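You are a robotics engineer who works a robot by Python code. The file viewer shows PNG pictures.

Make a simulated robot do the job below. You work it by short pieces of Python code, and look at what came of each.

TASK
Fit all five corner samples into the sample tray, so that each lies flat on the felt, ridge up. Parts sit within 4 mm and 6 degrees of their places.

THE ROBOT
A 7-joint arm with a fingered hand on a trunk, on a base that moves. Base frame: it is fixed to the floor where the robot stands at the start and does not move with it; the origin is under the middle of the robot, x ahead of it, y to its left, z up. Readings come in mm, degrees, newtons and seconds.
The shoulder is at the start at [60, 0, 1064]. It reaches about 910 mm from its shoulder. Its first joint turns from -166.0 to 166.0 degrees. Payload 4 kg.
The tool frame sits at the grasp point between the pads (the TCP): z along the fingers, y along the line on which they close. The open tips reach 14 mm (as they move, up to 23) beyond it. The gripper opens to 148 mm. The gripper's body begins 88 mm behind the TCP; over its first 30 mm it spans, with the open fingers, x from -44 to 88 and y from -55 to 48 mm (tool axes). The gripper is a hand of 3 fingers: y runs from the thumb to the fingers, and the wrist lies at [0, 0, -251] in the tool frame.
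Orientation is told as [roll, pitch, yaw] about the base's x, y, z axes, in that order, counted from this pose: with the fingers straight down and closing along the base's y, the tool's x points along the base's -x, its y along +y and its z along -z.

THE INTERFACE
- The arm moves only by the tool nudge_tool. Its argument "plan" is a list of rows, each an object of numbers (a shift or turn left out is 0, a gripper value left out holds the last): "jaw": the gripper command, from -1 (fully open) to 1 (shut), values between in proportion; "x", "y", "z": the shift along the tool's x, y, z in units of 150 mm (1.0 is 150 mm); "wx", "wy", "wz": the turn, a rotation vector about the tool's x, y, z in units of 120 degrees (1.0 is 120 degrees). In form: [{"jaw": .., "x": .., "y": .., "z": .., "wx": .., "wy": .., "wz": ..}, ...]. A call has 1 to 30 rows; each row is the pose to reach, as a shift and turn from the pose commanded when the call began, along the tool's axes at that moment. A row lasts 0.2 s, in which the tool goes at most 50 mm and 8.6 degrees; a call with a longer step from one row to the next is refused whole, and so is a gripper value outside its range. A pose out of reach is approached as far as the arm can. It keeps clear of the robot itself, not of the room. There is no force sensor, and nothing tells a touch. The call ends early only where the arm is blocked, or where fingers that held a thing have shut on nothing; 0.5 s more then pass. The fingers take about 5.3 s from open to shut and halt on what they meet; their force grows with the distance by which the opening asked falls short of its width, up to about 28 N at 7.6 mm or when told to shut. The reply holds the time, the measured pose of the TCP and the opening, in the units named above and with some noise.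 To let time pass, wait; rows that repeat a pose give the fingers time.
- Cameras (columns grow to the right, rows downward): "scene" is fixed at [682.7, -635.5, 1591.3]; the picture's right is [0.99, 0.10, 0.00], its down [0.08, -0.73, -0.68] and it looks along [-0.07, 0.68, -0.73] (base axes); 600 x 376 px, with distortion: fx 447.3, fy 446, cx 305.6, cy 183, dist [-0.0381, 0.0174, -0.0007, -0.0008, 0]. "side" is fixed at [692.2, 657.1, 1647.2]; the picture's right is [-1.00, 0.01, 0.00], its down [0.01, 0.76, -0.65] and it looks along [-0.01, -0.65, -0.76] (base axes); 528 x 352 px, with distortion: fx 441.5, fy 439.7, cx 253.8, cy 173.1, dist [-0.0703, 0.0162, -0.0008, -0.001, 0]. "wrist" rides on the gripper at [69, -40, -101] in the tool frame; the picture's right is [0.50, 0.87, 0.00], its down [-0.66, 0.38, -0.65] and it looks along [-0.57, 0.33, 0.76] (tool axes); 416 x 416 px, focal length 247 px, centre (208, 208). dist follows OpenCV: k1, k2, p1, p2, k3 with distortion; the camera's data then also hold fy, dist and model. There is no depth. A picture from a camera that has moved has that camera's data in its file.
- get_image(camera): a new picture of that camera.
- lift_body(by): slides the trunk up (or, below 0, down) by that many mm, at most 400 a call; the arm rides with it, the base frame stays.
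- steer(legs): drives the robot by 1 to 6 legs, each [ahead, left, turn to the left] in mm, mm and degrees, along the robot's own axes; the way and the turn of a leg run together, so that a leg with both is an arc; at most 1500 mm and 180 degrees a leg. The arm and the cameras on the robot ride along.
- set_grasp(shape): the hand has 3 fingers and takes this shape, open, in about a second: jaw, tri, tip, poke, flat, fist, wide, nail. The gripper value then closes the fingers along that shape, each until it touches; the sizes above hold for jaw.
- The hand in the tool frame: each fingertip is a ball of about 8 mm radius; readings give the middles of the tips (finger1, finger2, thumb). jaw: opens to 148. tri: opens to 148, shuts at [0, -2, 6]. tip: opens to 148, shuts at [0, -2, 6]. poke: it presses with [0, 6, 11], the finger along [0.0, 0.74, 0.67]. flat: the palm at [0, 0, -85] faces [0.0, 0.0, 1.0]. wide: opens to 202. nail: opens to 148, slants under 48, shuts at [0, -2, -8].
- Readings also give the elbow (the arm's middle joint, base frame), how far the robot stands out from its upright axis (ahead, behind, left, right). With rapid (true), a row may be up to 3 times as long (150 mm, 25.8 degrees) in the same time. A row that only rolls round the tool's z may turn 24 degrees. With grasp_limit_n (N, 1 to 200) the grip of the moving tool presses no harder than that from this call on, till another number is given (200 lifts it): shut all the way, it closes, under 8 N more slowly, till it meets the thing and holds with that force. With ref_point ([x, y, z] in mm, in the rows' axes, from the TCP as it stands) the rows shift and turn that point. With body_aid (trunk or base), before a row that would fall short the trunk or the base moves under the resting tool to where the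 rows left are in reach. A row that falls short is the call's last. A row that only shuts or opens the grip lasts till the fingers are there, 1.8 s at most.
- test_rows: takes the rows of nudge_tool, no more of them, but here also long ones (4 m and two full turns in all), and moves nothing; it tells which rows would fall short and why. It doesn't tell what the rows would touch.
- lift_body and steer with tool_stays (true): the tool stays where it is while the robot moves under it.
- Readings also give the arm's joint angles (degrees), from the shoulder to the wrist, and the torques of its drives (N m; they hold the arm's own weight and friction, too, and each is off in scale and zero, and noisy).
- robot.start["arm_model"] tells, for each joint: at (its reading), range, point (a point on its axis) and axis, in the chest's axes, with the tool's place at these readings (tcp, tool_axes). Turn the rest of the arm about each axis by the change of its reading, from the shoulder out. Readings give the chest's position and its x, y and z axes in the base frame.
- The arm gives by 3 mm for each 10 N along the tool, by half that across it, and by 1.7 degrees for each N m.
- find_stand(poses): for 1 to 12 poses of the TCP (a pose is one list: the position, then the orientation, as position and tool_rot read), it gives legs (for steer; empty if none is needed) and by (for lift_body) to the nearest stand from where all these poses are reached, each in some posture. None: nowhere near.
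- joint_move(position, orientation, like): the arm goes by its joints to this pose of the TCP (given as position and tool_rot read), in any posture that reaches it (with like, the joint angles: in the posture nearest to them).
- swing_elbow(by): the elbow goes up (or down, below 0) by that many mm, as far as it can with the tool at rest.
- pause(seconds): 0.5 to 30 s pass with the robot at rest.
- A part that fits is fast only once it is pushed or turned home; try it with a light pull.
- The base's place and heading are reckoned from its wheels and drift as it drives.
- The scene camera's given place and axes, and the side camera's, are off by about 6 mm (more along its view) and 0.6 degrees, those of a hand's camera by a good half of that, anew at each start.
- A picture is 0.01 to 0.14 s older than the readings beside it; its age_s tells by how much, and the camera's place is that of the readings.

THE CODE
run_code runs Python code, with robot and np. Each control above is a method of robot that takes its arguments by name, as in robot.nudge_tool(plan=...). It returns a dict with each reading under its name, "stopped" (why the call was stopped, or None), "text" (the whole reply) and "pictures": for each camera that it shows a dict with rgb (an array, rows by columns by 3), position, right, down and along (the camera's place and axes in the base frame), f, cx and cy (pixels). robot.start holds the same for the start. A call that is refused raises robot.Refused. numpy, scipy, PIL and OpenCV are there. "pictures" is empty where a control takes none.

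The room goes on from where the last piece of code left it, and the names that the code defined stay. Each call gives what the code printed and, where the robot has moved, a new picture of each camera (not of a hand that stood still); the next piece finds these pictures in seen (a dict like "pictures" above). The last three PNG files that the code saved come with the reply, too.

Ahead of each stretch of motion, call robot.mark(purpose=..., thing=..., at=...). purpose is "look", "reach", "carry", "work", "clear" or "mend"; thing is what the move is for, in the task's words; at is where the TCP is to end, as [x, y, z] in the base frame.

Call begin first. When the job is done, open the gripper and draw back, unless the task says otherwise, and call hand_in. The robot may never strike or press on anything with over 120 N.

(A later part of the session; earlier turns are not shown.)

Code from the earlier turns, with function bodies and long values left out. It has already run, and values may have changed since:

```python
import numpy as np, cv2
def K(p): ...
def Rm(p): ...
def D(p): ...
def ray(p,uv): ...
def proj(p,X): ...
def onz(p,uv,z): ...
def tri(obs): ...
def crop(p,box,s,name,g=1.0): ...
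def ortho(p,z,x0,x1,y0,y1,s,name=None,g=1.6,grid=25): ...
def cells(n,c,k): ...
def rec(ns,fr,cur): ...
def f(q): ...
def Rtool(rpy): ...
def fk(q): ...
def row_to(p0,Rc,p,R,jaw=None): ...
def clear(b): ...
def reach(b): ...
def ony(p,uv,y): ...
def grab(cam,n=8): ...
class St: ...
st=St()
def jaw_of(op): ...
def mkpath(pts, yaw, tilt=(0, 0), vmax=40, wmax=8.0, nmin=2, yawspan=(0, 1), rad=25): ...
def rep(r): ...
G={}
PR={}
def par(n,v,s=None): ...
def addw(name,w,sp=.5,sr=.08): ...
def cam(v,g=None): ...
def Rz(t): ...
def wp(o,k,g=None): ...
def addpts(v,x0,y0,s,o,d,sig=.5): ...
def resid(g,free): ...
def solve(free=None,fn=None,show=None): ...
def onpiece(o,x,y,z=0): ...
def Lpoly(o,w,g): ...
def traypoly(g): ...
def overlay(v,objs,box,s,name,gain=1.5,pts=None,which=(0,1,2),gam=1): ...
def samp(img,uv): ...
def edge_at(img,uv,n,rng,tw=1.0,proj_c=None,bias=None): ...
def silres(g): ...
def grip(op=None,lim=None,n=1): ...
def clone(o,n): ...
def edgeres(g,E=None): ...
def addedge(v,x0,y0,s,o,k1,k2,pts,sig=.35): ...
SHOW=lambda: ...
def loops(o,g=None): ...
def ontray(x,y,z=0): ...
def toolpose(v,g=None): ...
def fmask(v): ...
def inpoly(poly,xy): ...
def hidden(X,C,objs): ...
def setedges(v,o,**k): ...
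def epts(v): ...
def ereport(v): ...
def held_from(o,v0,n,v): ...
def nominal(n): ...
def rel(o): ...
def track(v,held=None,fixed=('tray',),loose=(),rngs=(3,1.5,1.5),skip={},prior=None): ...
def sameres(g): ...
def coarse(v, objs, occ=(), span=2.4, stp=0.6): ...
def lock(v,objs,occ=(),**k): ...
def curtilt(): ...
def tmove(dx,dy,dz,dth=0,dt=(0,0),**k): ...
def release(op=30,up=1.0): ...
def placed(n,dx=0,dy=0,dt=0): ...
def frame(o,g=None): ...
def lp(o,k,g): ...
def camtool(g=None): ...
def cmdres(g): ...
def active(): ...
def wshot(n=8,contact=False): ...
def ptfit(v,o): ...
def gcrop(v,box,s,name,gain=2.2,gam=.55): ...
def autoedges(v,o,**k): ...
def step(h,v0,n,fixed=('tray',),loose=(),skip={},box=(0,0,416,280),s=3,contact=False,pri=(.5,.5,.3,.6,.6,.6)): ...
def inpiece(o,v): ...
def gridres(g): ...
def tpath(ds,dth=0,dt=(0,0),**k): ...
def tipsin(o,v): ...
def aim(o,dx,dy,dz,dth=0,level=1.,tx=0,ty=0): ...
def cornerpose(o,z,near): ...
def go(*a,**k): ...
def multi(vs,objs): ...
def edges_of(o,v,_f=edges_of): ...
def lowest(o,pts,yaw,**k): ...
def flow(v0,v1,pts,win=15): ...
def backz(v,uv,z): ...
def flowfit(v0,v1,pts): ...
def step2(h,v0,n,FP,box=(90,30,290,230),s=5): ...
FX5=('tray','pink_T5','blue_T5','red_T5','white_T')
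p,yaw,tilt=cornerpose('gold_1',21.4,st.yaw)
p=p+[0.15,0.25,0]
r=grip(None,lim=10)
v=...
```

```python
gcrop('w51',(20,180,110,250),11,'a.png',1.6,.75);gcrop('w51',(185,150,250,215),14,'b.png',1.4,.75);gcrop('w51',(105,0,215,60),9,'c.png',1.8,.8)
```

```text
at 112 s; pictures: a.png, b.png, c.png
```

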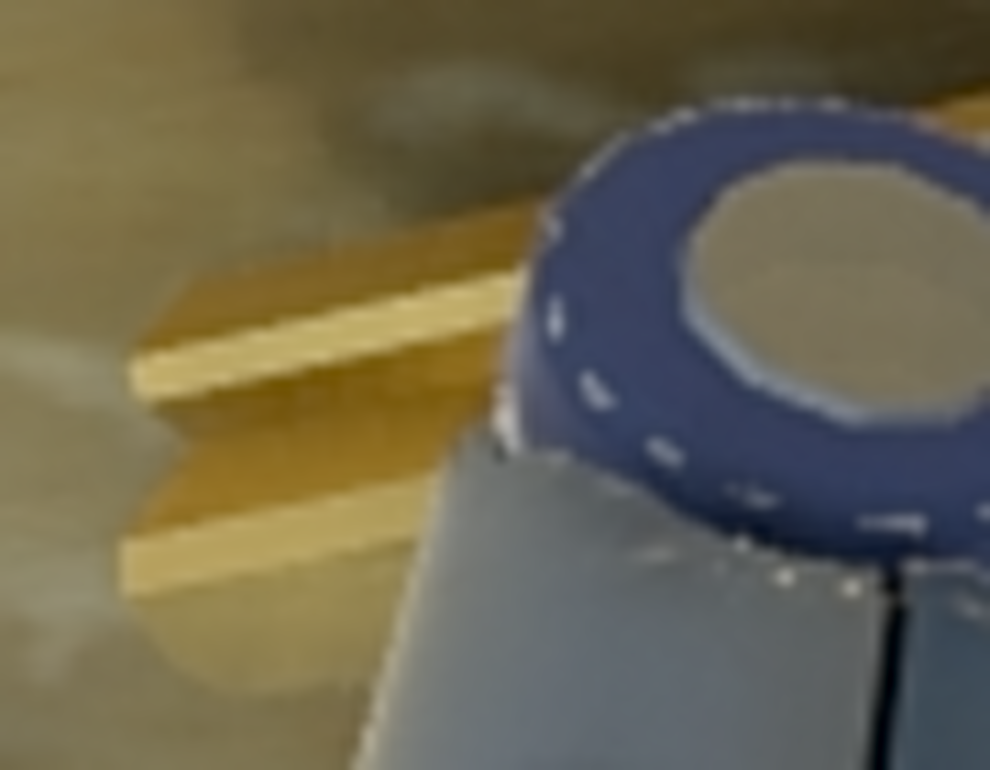

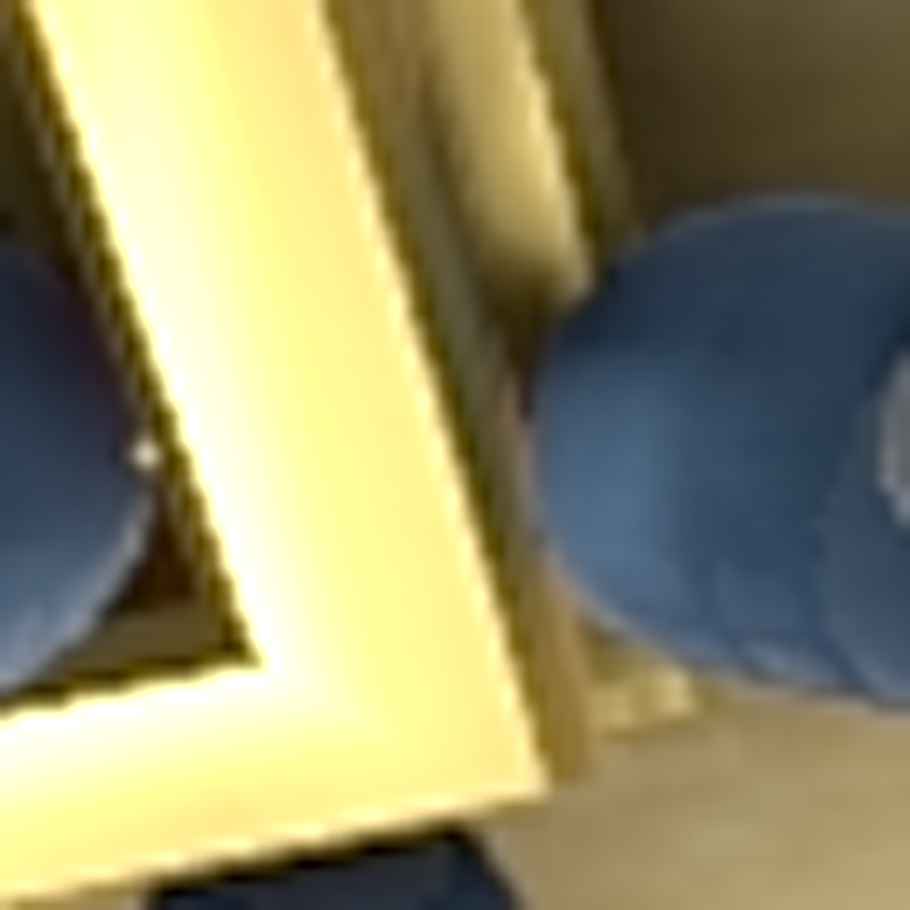

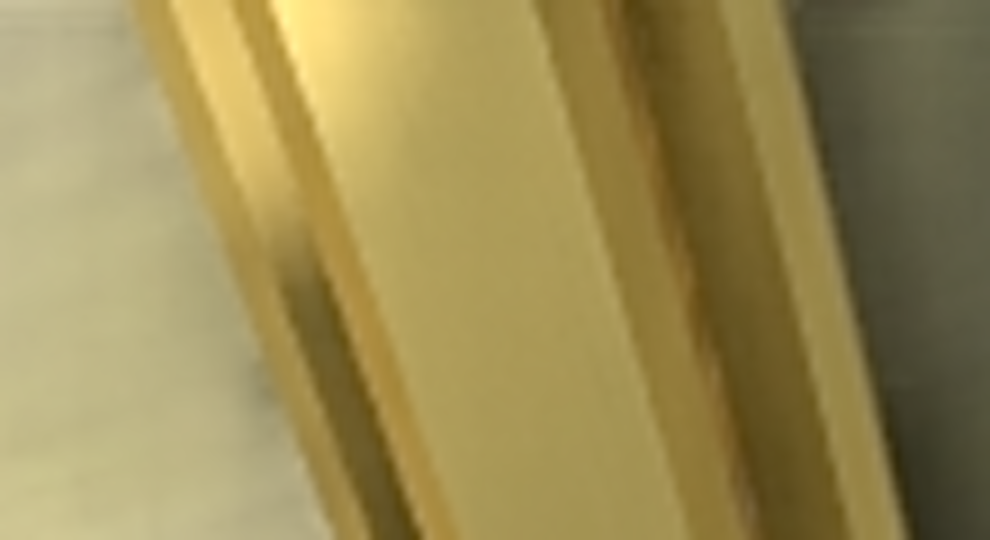

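```python
v='w51';o='gold_G1'
held_from('gold_2','w49',o,v)
for k,sg in zip('xyztab',(1,1,.7,1,.5,.5)): PR[o+k]=(G[o+k],sg)
print([round(G[o+k],2) for k in 'xyztab'])
def goldpts(v,o):
    addpts(v,20,180,11,o,{'f4':(193,280),'s4':(130,363),'w4':(120,543)},.5)
    addpts(v,185,150,14,o,{'w0':(592,778),'s0':(735,708)},.6)
    addedge(v,20,180,11,o,'f3','f4',[(195,280),(530,200),(985,88)]);addedge(v,20,180,11,o,'s3','s4',[(135,361),(520,268)])
    addedge(v,105,0,9,o,'s2','s3',[(128,5),(332,535)]);addedge(v,105,0,9,o,'f0','f1',[(783,5),(912,535)])
    addedge(v,30,0,4,o,'s2','s3',[(603,650)]);addedge(v,185,150,14,o,'f0','f1',[(590,5),(640,215)])
goldpts(v,o);multi([v],[o]);inpiece(o,v);tipsin(o,v)
overlay(v,[o],(20,0,270,250),4,'a.png',1.6,gam=.75)
pn,yaw,tilt=aim(o,0.3,0.3,27,0,1,4,-4)
if yaw<st.yaw: yaw+=360
print(pn,yaw,tilt)
pts=[st.p+[0,0,48],pn+[-8,20,26],pn]
lowest(o,pts,yaw,tilt=tilt,yawspan=(.1,.9))
go(pts,yaw,tilt=tilt,yawspan=(.1,.9),test=True)
```

```text
[992.66, 163.02, 763.88, 2.91, -0.03, 0.04]
rms 0.67 34 gold_G1x=992.69(0.63) gold_G1y=162.84(0.61) gold_G1z=763.71(0.54) gold_G1t=2.77(0.16) gold_G1a=0.37(0.19) gold_G1b=-0.19(0.38)
TCP in piece frame [ 3.04  2.76 22.51]
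tips in piece [[7.1, -14.4, 15.8], [-15.2, 8.4, 16.2], [15.2, 14.7, 15.6]]
[1051.84496299   27.21292135  810.31058698] -35.852411187430505 (np.float64(4.977159741524591), np.float64(-3.456668187441326))
lowest z on the way [773, 787, 793, 799, 805, 809, 811, 812, 812, 812, 811, 810, 810, 809, 808, 807, 807, 806, 806, 805, 805, 804, 802, 800, 797, 787, 780]
27 would fall short: row 25, 26, 27 (row 25: joint 7 at its end (1 is at the shoulder); short by 0.0 mm and 36.0 degrees; another posture of the arm reaches the last pose; with body_aid the robot looks for a place from which the rows are in reach)
fingertips at the last pose, as now bent (base frame): [[1045.0, 44.0, 805.0], [1070.0, 26.0, 805.0], [1042.0, 14.0, 802.0]]
at 112 s; pictures: scene, wrist, side, a.png
```

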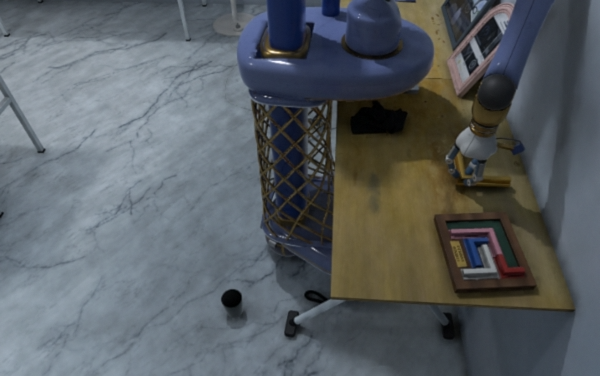

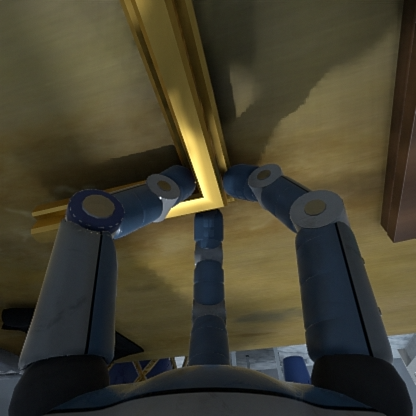

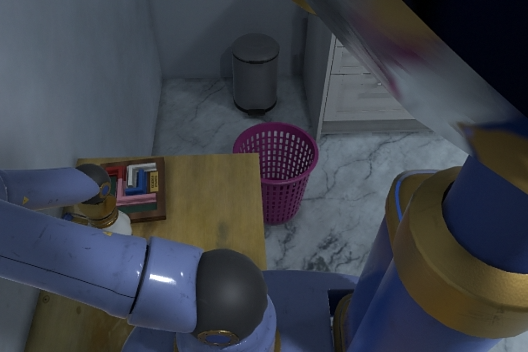

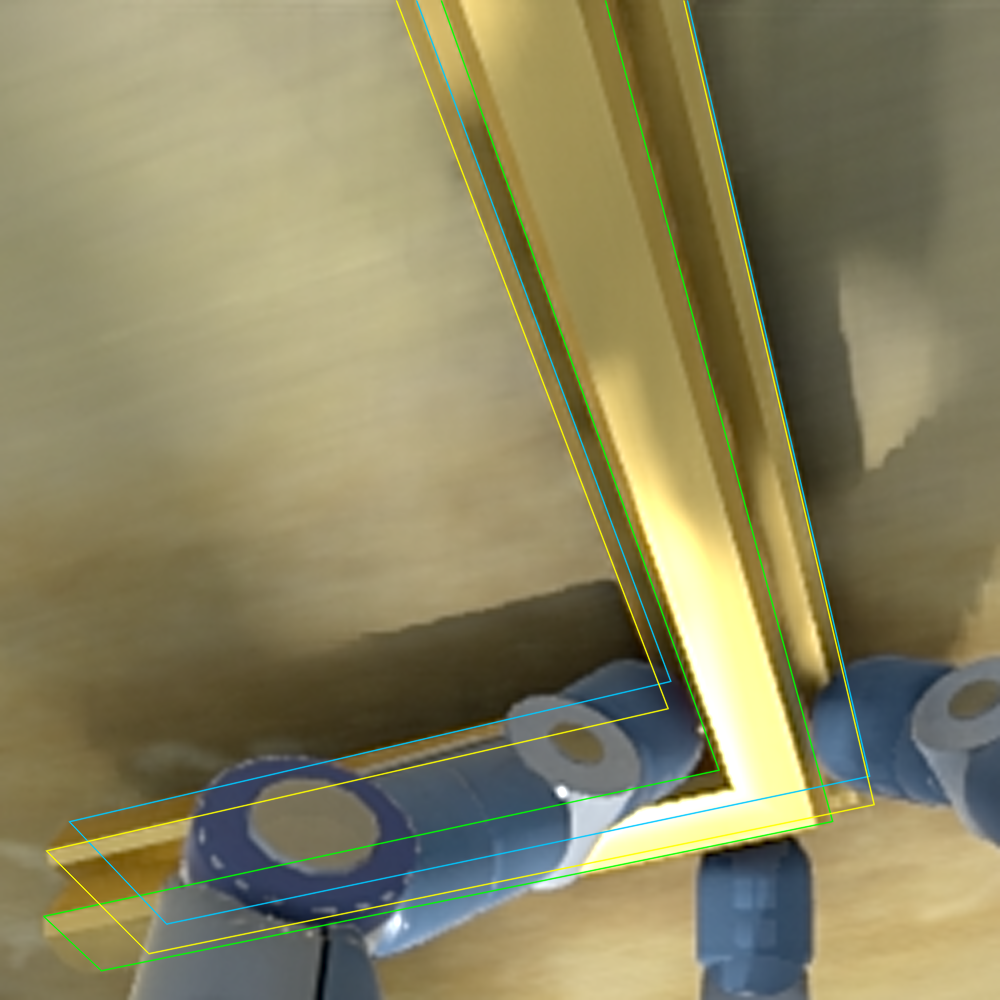

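```python
def rows_unwrapped(path,j=None):
    rows=[];prev=np.zeros(3)
    for p,R,y in path:
        r=row_to(st.p,st.R,p,R,j) if j is not None else row_to(st.p,st.R,p,R)
        w=np.array([r['wx'],r['wy'],r['wz']]);n=np.linalg.norm(w)
        if n>1e-6:
            w2=w-w/n*3.0
            if np.linalg.norm(w2-prev)<np.linalg.norm(w-prev): w=w2
        prev=w;r['wx'],r['wy'],r['wz']=map(float,w);rows.append(r)
    return rows
pn,yaw,tilt=aim('gold_G1',0.4,0.4,29,0,1,4,-4)
if yaw<st.yaw: yaw+=360
pts=[st.p+[0,0,42],pn+[-6,14,20],pn]
path=mkpath(pts,yaw,tilt=tilt,yawspan=(.1,.92),vmax=30)
lowest('gold_G1',pts,yaw,tilt=tilt,yawspan=(.1,.92),vmax=30)
rows=rows_unwrapped(path);print(len(rows),rows[-4:])
print(robot.test_rows(plan=rows)['text'])
p2=path+[(path[-1][0]-[0,0,18],Rz(4)@path[-1][1],0)]
print(robot.test_rows(plan=rows_unwrapped(p2))['text'])
```

```text
lowest z on the way [771, 785, 791, 797, 802, 804, 806, 806, 806, 806, 806, 805, 804, 804, 803, 802, 802, 801, 801, 801, 801, 800, 799, 798, 796, 788, 782]
27 [{'x': 0.7891992844927833, 'y': 0.3821341239521804, 'z': -0.2888299135293065, 'wx': 0.012519248288440346, 'wy': 0.07114864649852802, 'wz': -1.453847019937205}, {'x': 0.8247191048545787, 'y': 0.3990160063991111, 'z': -0.27008459797633116, 'wx': 0.008334065771944106, 'wy': 0.07833298172828042, 'wz': -1.5186255733414724}, {'x': 0.8697523608927086, 'y': 0.41991963618009887, 'z': -0.2161356384002874, 'wx': 0.006007339522483232, 'wy': 0.08193249874015243, 'wz': -1.5497723650796367}, {'x': 0.8966300554944375, 'y': 0.4322856729338122, 'z': -0.17728736297373565, 'wx': 0.006007339522483232, 'wy': 0.08193249874015243, 'wz': -1.5497723650796367}]
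every row is in reach
fingertips at the last pose, as now bent (base frame): [[1045.0, 44.0, 807.0], [1070.0, 26.0, 807.0], [1042.0, 14.0, 804.0]]
every row is in reach
fingertips at the last pose, as now bent (base frame): [[1044.0, 44.0, 789.0], [1070.0, 27.0, 789.0], [1043.0, 14.0, 786.0]]
at 112 s; pictures: scene, wrist, side
```

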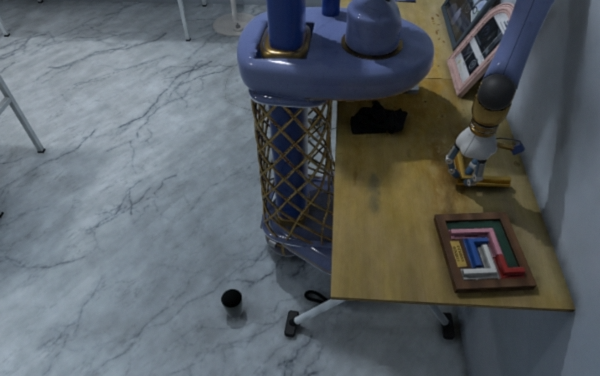

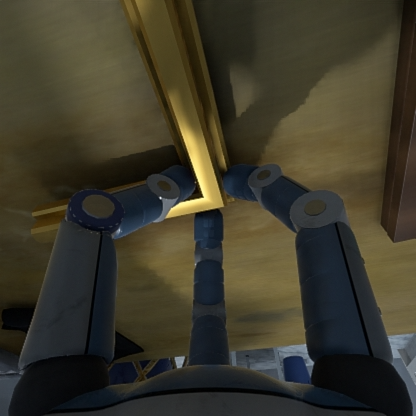

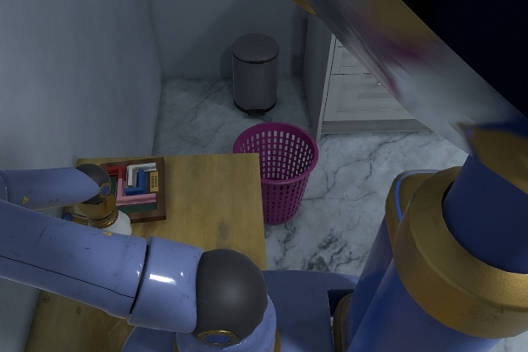

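```python
robot.mark(purpose='carry',thing='gold corner sample',at=[float(pn[0]),float(pn[1]),796.0])
r=robot.nudge_tool(plan=rows_unwrapped(path,st.jaw));st.p,st.R,st.yaw=path[-1];st.last=r;rep(r)
assert not r['stopped']
v=wshot(12);held_from('gold_G1','w51','gold_G2',v);lock(v,FX5,('gold_G2',));held_from('gold_G1','w51','gold_G2',v);rel('gold_G2')
overlay(v,list(FX5)+['gold_G2'],(0,0,340,280),3,'a.png',2.0,gam=.75);gcrop(v,(0,0,340,280),3,'b.png',2.0,.7)
```

```text
t 117.7 pos [1052.6, 27.6, 812.3] err [ 0.7  0.3 -0. ] rot [6.2, 0.2, -36.1] rerr [ 0.17 -0.01 -0.25] open 14.7 
 tips [[15.0, 9.3, 6.7], [-16.9, 8.8, 6.4], [0.2, -17.1, 6.8]] 
 q [30.4, 63.4, -36.3, 88.2, 53.2, 50.1, -144.5] tau [0.61, -17.47, -3.68, -3.15, 0.08, 0.06, -0.07] chest [678.3, 427.9, 1148.1] None
w52 cam-cmd [0.38 0.37 0.91] [ 0.14  0.   -0.05]
coarse [-0.6 -1.2 -0.6]
gold_G2 rot [ 4.34 -3.84 -0.17] corner [-0.8   0.43 28.66] endA [-0.54  1.07 20.92] endB [-0.84  0.77 19.88]
at 118 s; pictures: scene, wrist, side, a.png, b.png
```

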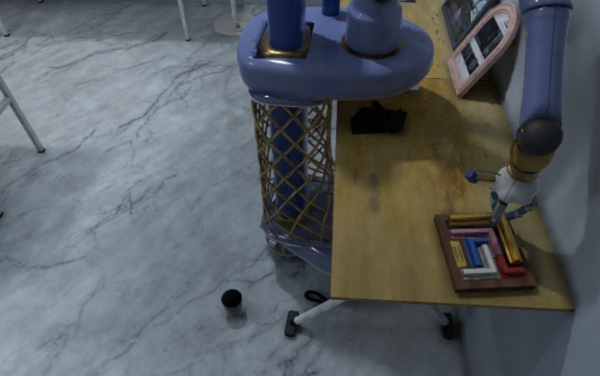

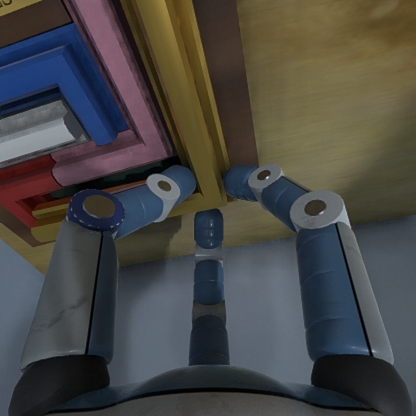

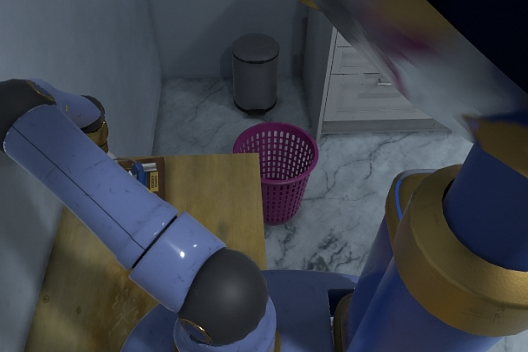

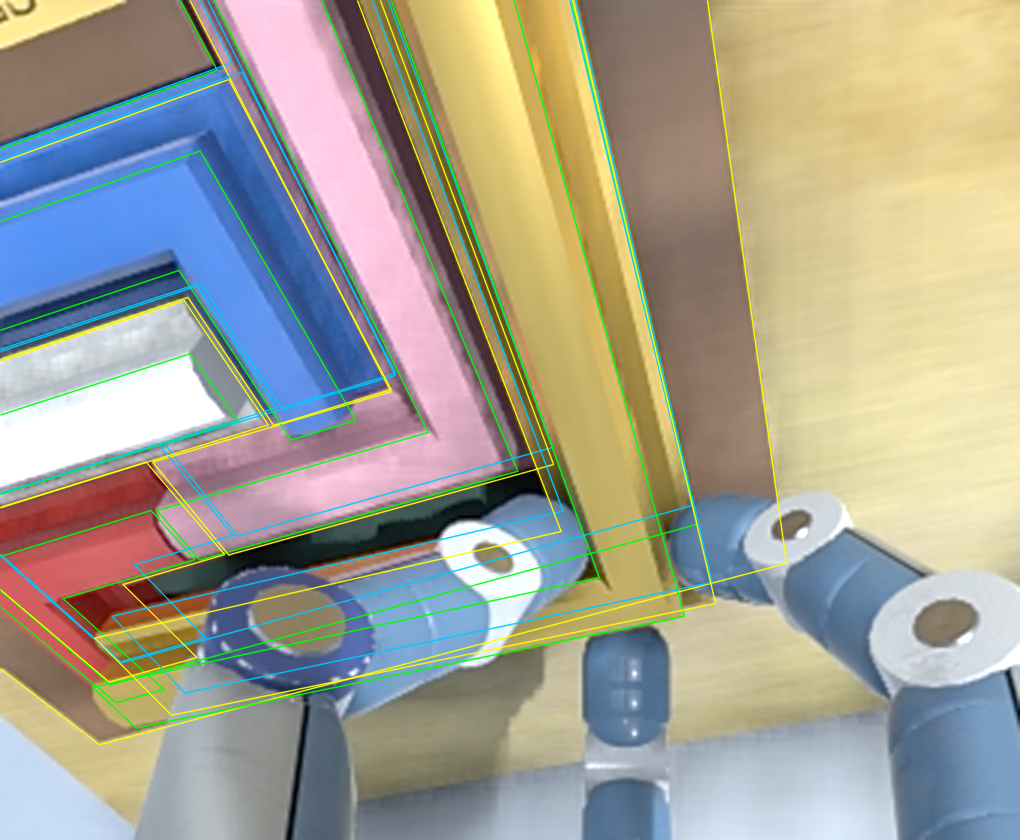

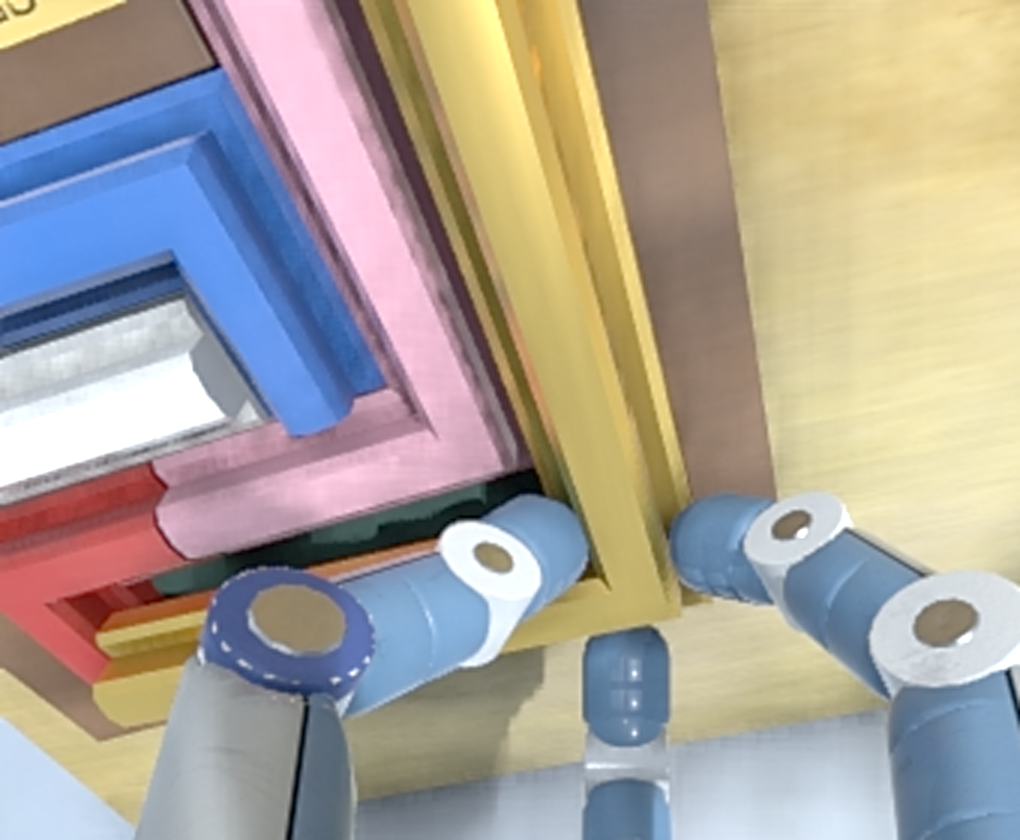

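```python
gcrop('w52',(0,180,90,255),11,'a.png',2.2,.7);gcrop('w52',(100,105,250,215),7,'b.png',2.2,.7);gcrop('w52',(50,0,250,60),5,'c.png',2,.75)
```

```text
at 118 s; pictures: a.png, b.png, c.png
```

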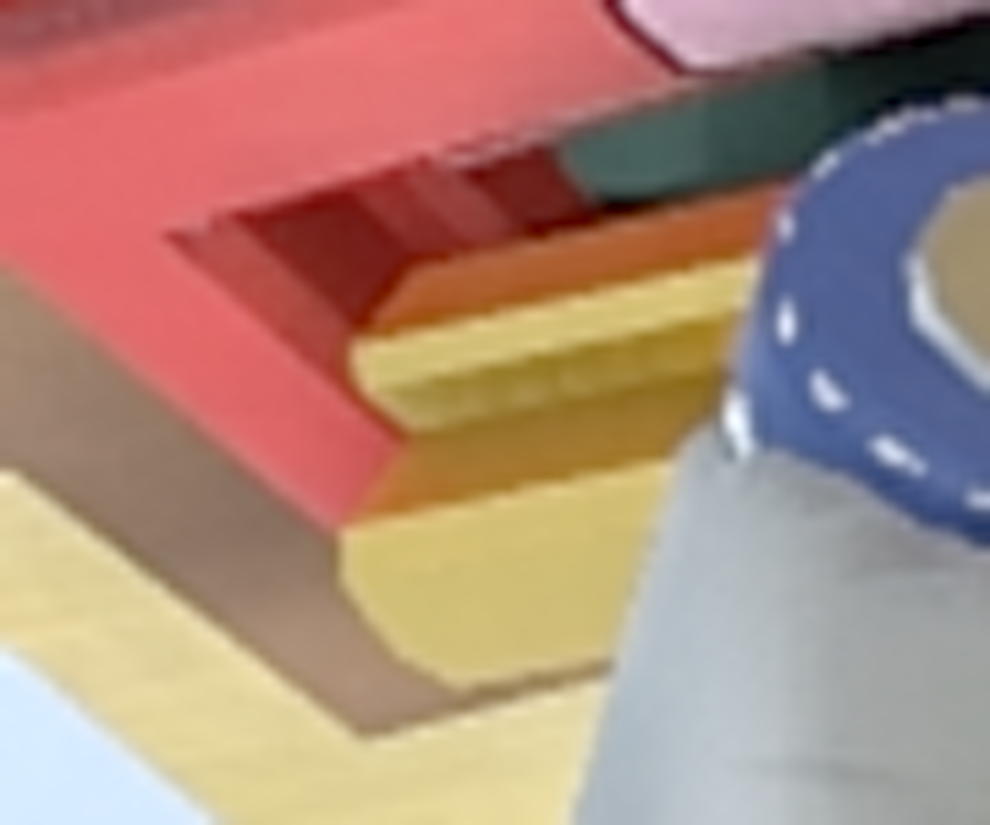

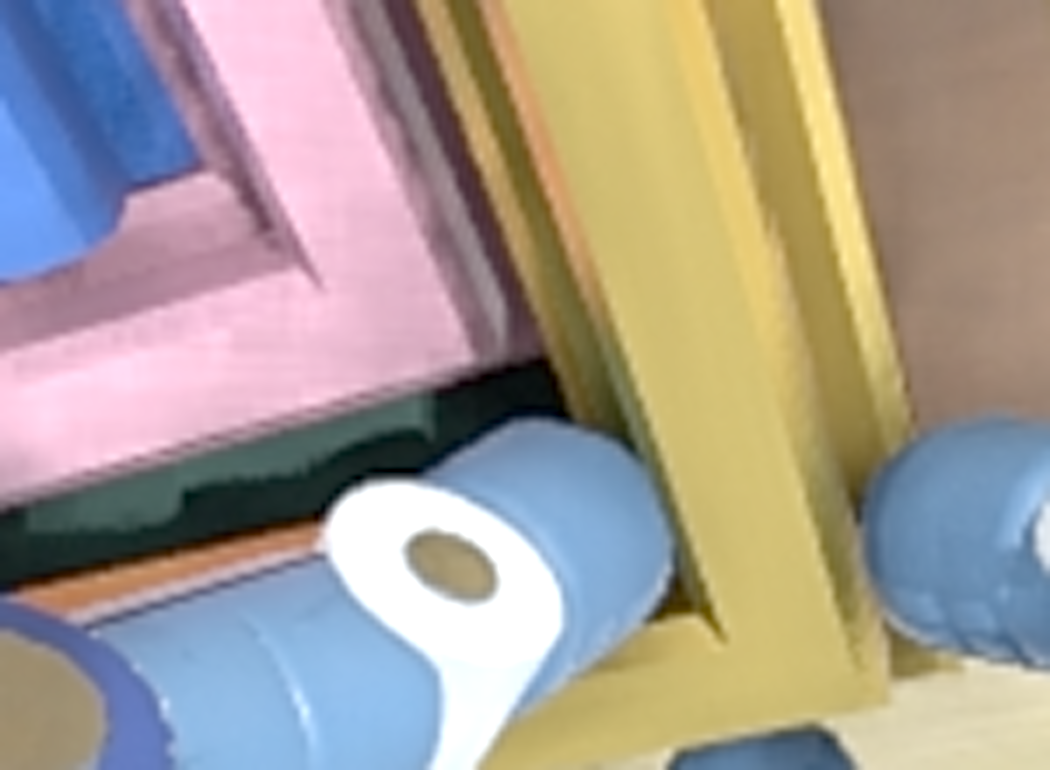

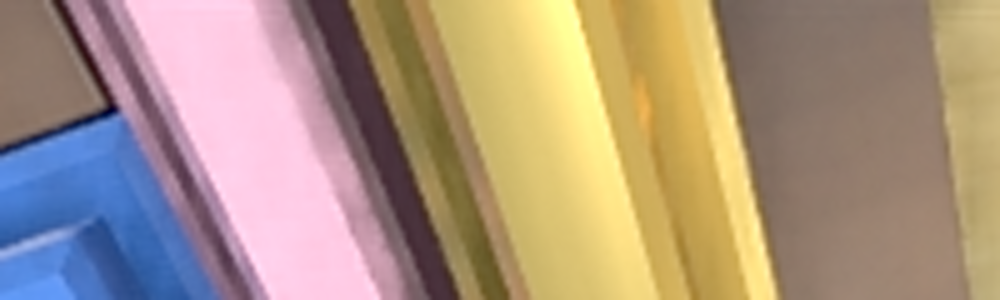

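```python
v='w52';o='gold_G2'
addpts(v,0,180,11,o,{'f4':(413,266),'s4':(352,345),'w4':(340,530)},.4)
addpts(v,100,105,7,o,{'w0':(888,702),'s0':(965,668)},.6)
addpts(v,0,180,11,'tray',{'o10':(365,741)},.35)
addpts(v,50,0,5,'tray',{'p4':(108,107)},.35)
for k,sg in zip('xyztab',(.7,.7,.4,.8,.5,.5)): PR[o+k]=(G[o+k],sg)
SK6={'tray':('p4x',),'blue_T5':(),'red_T5':(),'pink_T5':('s2',),o:('w3',)}
track(v,o,('tray',),FX5[1:],rngs=(2.5,1.5,1.5),skip=SK6)
for n in FX5[1:]+(o,): rel(n)
print('true-cmd',(toolpose(v)[0]-st.p).round(2));inpiece(o,v)
overlay(v,list(FX5)+[o],(0,0,280,260),4,'a.png',2.0,pts=epts(v),gam=.75)
```

```text
rms 0.83 257 w52_0=-0.33(0.26) w52_1=-0.95(0.31) w52_2=-0.78(0.19) w52_3=0.02(0.09) w52_4=0.04(0.08) w52_5=0.06(0.08) pink_T5x=91.03(0.26) pink_T5y=115.45(1.00) pink_T5t=179.87(0.32) blue_T5x=40.12(0.19) blue_T5y=91.91(0.14) blue_T5t=269.80(0.28) red_T5x=90.98(0.26) red_T5y=12.45(0.33) red_T5t=0.28(0.55) white_Tx=65.28(0.28) white_Ty=13.36(1.50) white_Tt=90.12(0.33) gold_G2x=1055.12(0.32) gold_G2y=32.04(0.17) gold_G2z=790.11(0.31) gold_G2t=-171.38(0.13) gold_G2a=-4.56(0.14) gold_G2b=3.84(0.43)
w52 tray.p4:0.20±0.00(4) tray.p5:-0.06±0.12(14) tray.o00:-0.04±0.05(7) tray.o10:-0.26±0.05(3) tray.o11:0.10±0.09(19) pink_T5.s3:-0.08±0.41(10) pink_T5.w3:0.12±0.17(18) blue_T5.s2:0.02±0.06(12) blue_T5.s5:-0.09±0.13(23) blue_T5.w5:0.11±0.14(20) red_T5.w2:-0.14±0.05(3) red_T5.s5:0.68±0.06(9) red_T5.w5:-0.69±0.06(9) white_T.s0:0.03±0.32(17) white_T.s2:0.02±0.10(11) gold_G2.s2:-0.01±0.08(26) gold_G2.f3:-0.06±0.05(4) gold_G2.s3:0.09±0.00(5) gold_G2.w5:0.37±0.32(5)
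pink_T5 rot [ 0.    0.   -0.13] corner [ 0.04 -1.43  0.77] endA [ 0.04 -1.23  0.77] endB [-0.1  -1.43  0.77]
blue_T5 rot [ 0.   0.  -0.2] corner [0.89 0.91 0.77] endA [0.66 0.91 0.77] endB [0.89 0.77 0.77]
red_T5 rot [0.   0.   0.28] corner [-0.01 -0.91  0.77] endA [-0.01 -0.72  0.77] endB [-0.2  -0.91  0.77]
white_T rot [0.   0.   0.12] corner [0.17 0.   0.77] endA [0.04 0.   0.77] endB [ 0.17 -0.13  0.77]
gold_G2 rot [ 4.55 -3.85 -0.38] corner [-0.36  0.26 28.67] endA [-0.09  1.34 20.91] endB [-0.83  0.62 19.44]
true-cmd [-0.96 -0.14  0.13]
TCP in piece frame [ 3.32  2.38 22.87]
at 118 s; pictures: a.png
```

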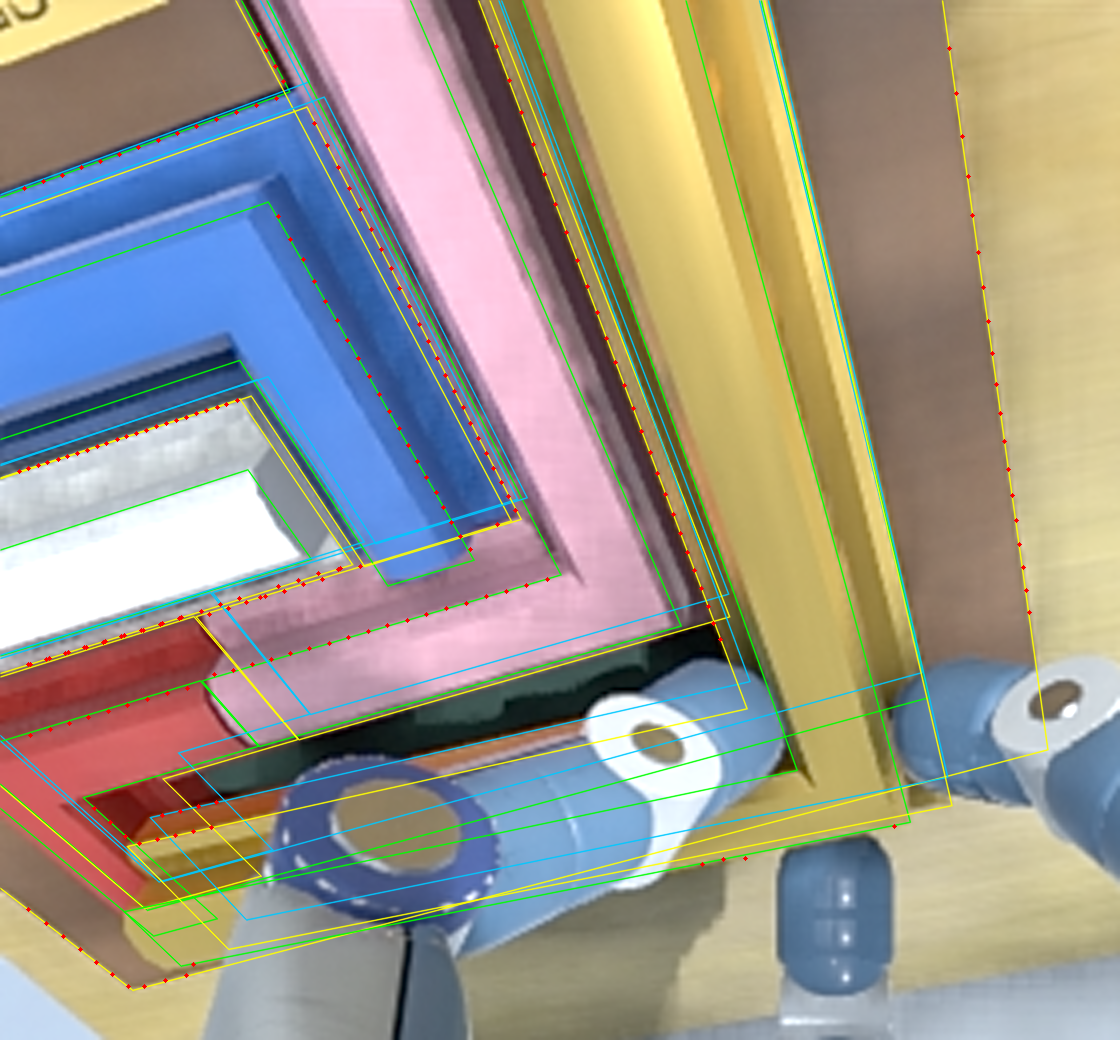

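```python
addedge(v,50,0,5,o,'f0','f1',[(718,3),(748,150),(779,297)]);addedge(v,100,105,7,o,'f0','f1',[(818,3),(916,430)])
multi(['w47','w52'],list(FX5[1:])+[o])
for n in FX5[1:]+(o,): rel(n)
pn,yaw,tilt=aim(o,0.2,0.1,16.8,-0.15,1,4.0,-4.0);print(pn-st.p,yaw,tilt)
go([pn+[0,0,7],pn],yaw,tilt=tilt,vmax=4,rad=2,yawspan=(0,.6))
v=wshot(12);held_from('gold_G2','w52','gold_G3',v)
for i in range(6): G[f'{v}_{i}']=G[f'w52_{i}']
lock(v,FX5,('gold_G3',),span=1.2,stp=.3);held_from('gold_G2','w52','gold_G3',v);rel('gold_G3')
gcrop(v,(0,180,90,255),11,'a.png',2.2,.7);gcrop(v,(0,0,280,260),4,'b.png',2.2,.7);overlay(v,list(FX5)+['gold_G3'],(0,0,280,260),4,'c.png',2.0,gam=.75)
```

```text
rms 0.62 562 pink_T5x=91.25(0.16) pink_T5y=116.74(0.14) pink_T5t=179.55(0.16) blue_T5x=40.07(0.16) blue_T5y=91.95(0.12) blue_T5t=269.82(0.24) red_T5x=90.79(0.20) red_T5y=12.56(0.29) red_T5t=0.07(0.44) white_Tx=65.32(0.19) white_Ty=14.06(0.42) white_Tt=90.16(0.24) gold_G2x=1055.07(0.28) gold_G2y=32.17(0.13) gold_G2z=790.19(0.29) gold_G2t=-171.45(0.12) gold_G2a=-4.58(0.14) gold_G2b=3.46(0.37)
pink_T5 rot [ 0.    0.   -0.45] corner [ 0.26 -0.14  0.77] endA [0.26 0.56 0.77] endB [-0.24 -0.14  0.77]
blue_T5 rot [ 0.    0.   -0.18] corner [0.83 0.95 0.77] endA [0.63 0.95 0.77] endB [0.83 0.83 0.77]
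red_T5 rot [0.   0.   0.07] corner [-0.2  -0.8   0.77] endA [-0.2  -0.75  0.77] endB [-0.25 -0.8   0.77]
white_T rot [0.   0.   0.16] corner [0.21 0.7  0.77] endA [0.03 0.69 0.77] endB [0.21 0.51 0.77]
gold_G2 rot [ 4.57 -3.48 -0.45] corner [-0.38  0.39 28.75] endA [-0.17  1.59 21.75] endB [-1.02  0.76 19.49]
[  0.40135338  -0.03453653 -11.60027686] -35.544894995789846 (np.float64(4.512400174329796), np.float64(-4.0366942816772475))
t 119.1 pos [1052.5, 27.6, 800.3] err [ 0.2  0.3 -0.4] rot [6.2, -0.4, -35.6] rerr [ 0.3   0.11 -0.02] open 14.7 
 tips [[15.0, 9.3, 6.7], [-16.9, 8.8, 6.4], [0.2, -17.1, 6.8]] 
 q [31.2, 64.3, -35.0, 88.3, 54.1, 48.3, -146.0] tau [0.18, -18.21, -4.12, -3.1, -0.07, 0.18, -0.02] chest [678.3, 427.9, 1148.1] None
w53 cam-cmd [1.54 0.24 0.26] [ 0.12  0.03 -0.05]
coarse [ 0.6  0.9 -1.2]
gold_G3 rot [ 3.99 -3.97 -0.16] corner [ 0.27  0.53 18.42] endA [ 0.55  1.13 10.4 ] endB [ 0.23  0.81 10.33]
at 119 s; pictures: scene, wrist, side, a.png, b.png, c.png
```

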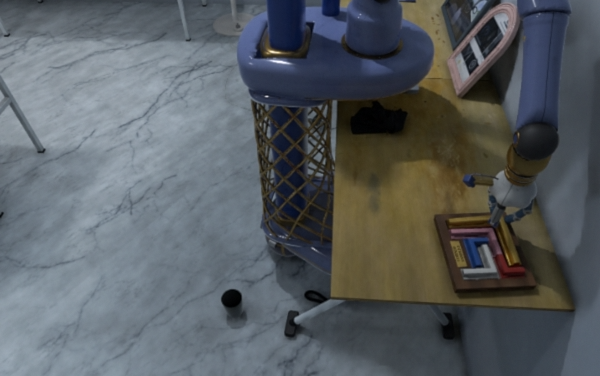

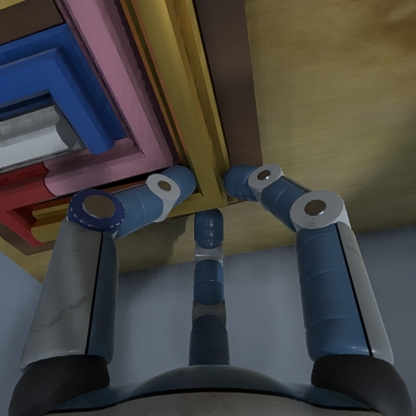

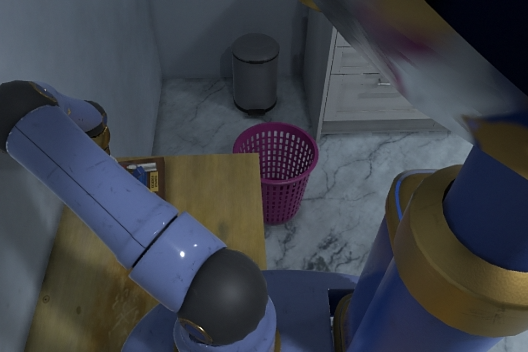

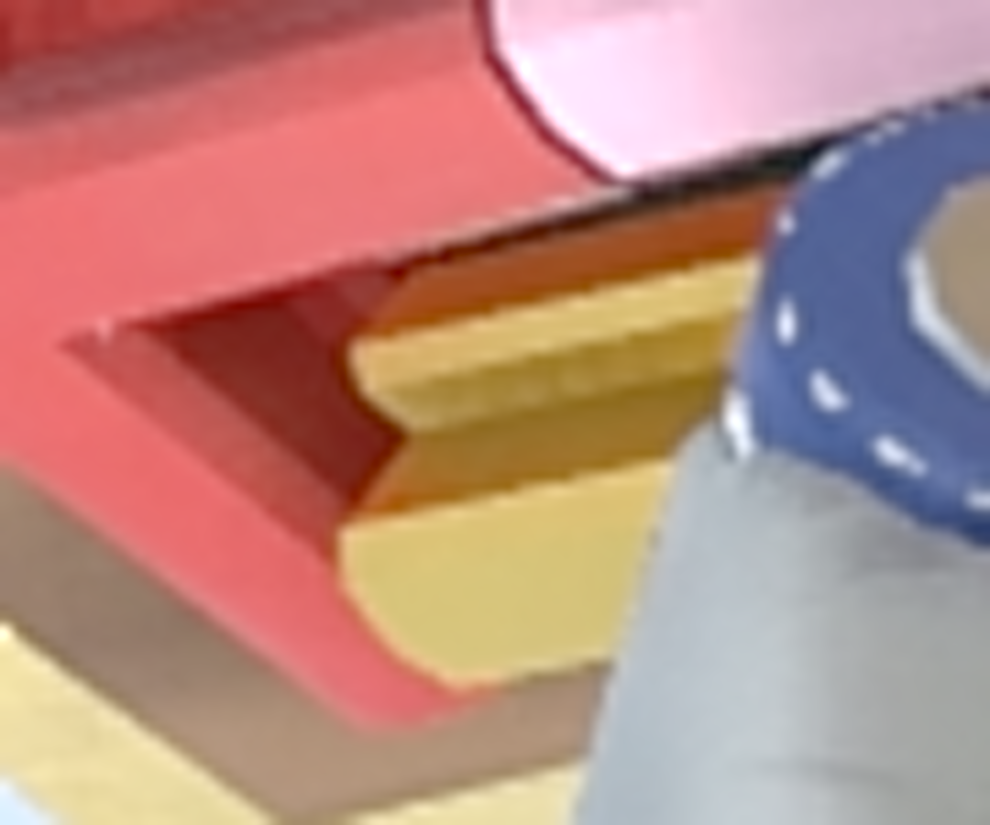

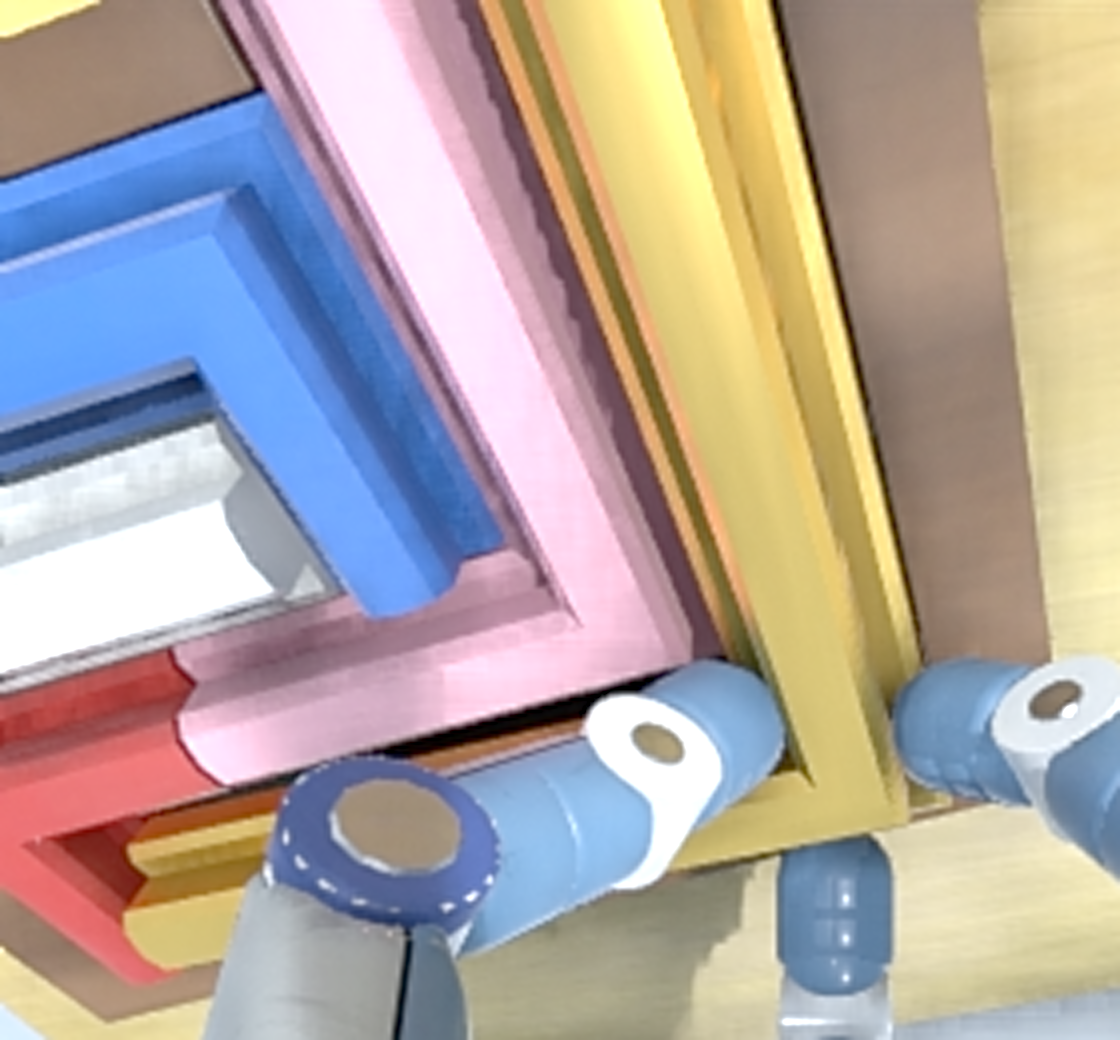

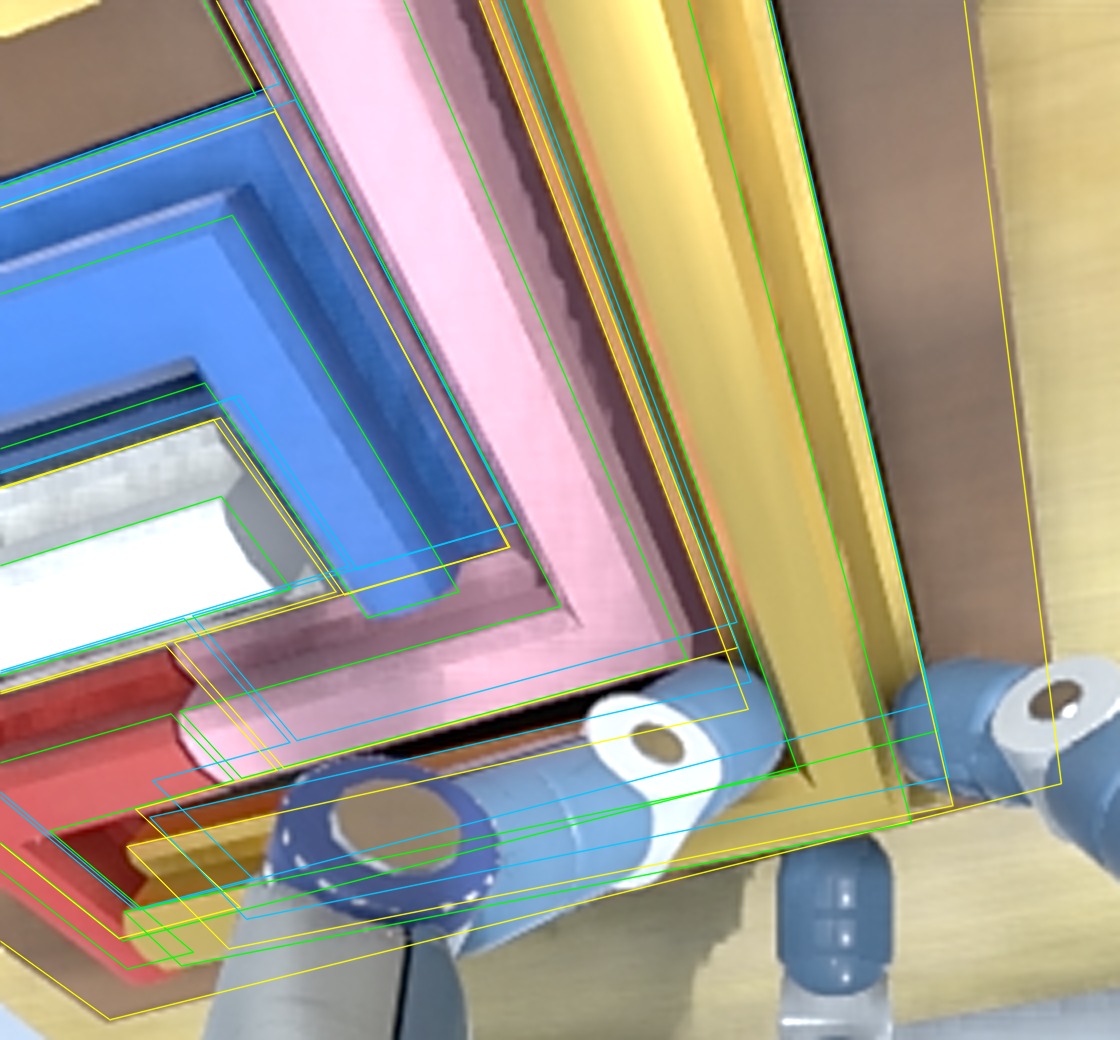

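```python
v='w53';o='gold_G3'
for i in range(6): G[f'{v}_{i}']=G[f'w52_{i}'];PR[f'{v}_{i}']=(G[f'w52_{i}'],.7 if i<3 else .12)
addpts(v,0,0,4,'tray',{'p4':(253,90),'o10':(109,1022)},.4)
addedge(v,0,0,4,'tray','o11','o01',[(977,3),(1050,655)]);addedge(v,0,0,4,'tray','o10','o11',[(930,817)])
multi([v],[])
FXS={'tray':('p2',),'blue_T5':('s5',),'red_T5':('s5','w5'),'pink_T5':('s2','s3')}
def fitcam(v,occ):
    for rg in (2,1.5):
        for n in FX5: setedges(v,n,occ=list(FX5)+[occ],rng=rg,skip=FXS.get(n,()))
        multi([v],[])
    ereport(v)
held_from('gold_G2','w52',o,v);fitcam(v,o);held_from('gold_G2','w52',o,v);rel(o)
GP=[(33,212),(32,228),(37,204),(226,204),(125,10),(196,10),(170,130),(222,130)]
print(flow('w52',v,GP,9).round(2).tolist())
print('true-cmd',(toolpose(v)[0]-st.p).round(2))
overlay(v,list(FX5)+[o],(0,0,280,260),4,'a.png',2.0,pts=epts(v),gam=.75)
gcrop(v,(180,0,250,100),10,'b.png',2.2,.6)
print((cam(v)['position']-frame('tray')[0])@frame('tray')[1])
```

```text
rms 3.23 13 w53_0=-0.73(0.30) w53_1=-0.47(0.38) w53_2=-0.88(0.40) w53_3=0.08(0.11) w53_4=-0.01(0.09) w53_5=0.07(0.09)
rms 1.08 122 w53_0=-0.78(0.21) w53_1=-0.90(0.24) w53_2=-0.89(0.15) w53_3=0.08(0.08) w53_4=-0.06(0.07) w53_5=0.07(0.07)
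rms 1.07 123 w53_0=-0.77(0.21) w53_1=-0.91(0.24) w53_2=-0.90(0.15) w53_3=0.08(0.08) w53_4=-0.06(0.07) w53_5=0.07(0.07)
w53 tray.p4:0.05±0.05(5) tray.p5:-0.12±0.15(12) tray.o00:0.23±0.04(5) tray.o10:-0.31±0.16(9) tray.o11:0.14±0.12(17) pink_T5.w3:0.08±0.08(19) blue_T5.s2:0.04±0.08(10) blue_T5.w5:0.02±0.19(22) red_T5.w2:-0.40±0.00(4) white_T.s2:0.03±0.09(10)
gold_G3 rot [ 4.03 -4.03 -0.07] corner [ 0.35 -0.17 17.11] endA [0.63 0.25 8.97] endB [0.5  0.12 8.95]
[[0.18000000715255737, 0.15000000596046448], [-0.029999999329447746, 0.17000000178813934], [-4.849999904632568, 3.6600000858306885], [0.41999998688697815, 2.5899999141693115], [-4.269999980926514, -15.369999885559082], [2.1600000858306885, 9.829999923706055], [6.650000095367432, 18.059999465942383], [-0.30000001192092896, -0.5799999833106995]]
true-cmd [-0.76 -0.4   0.04]
[ 21.12542648 152.52515914 128.12775828]
at 119 s; pictures: a.png, b.png
```

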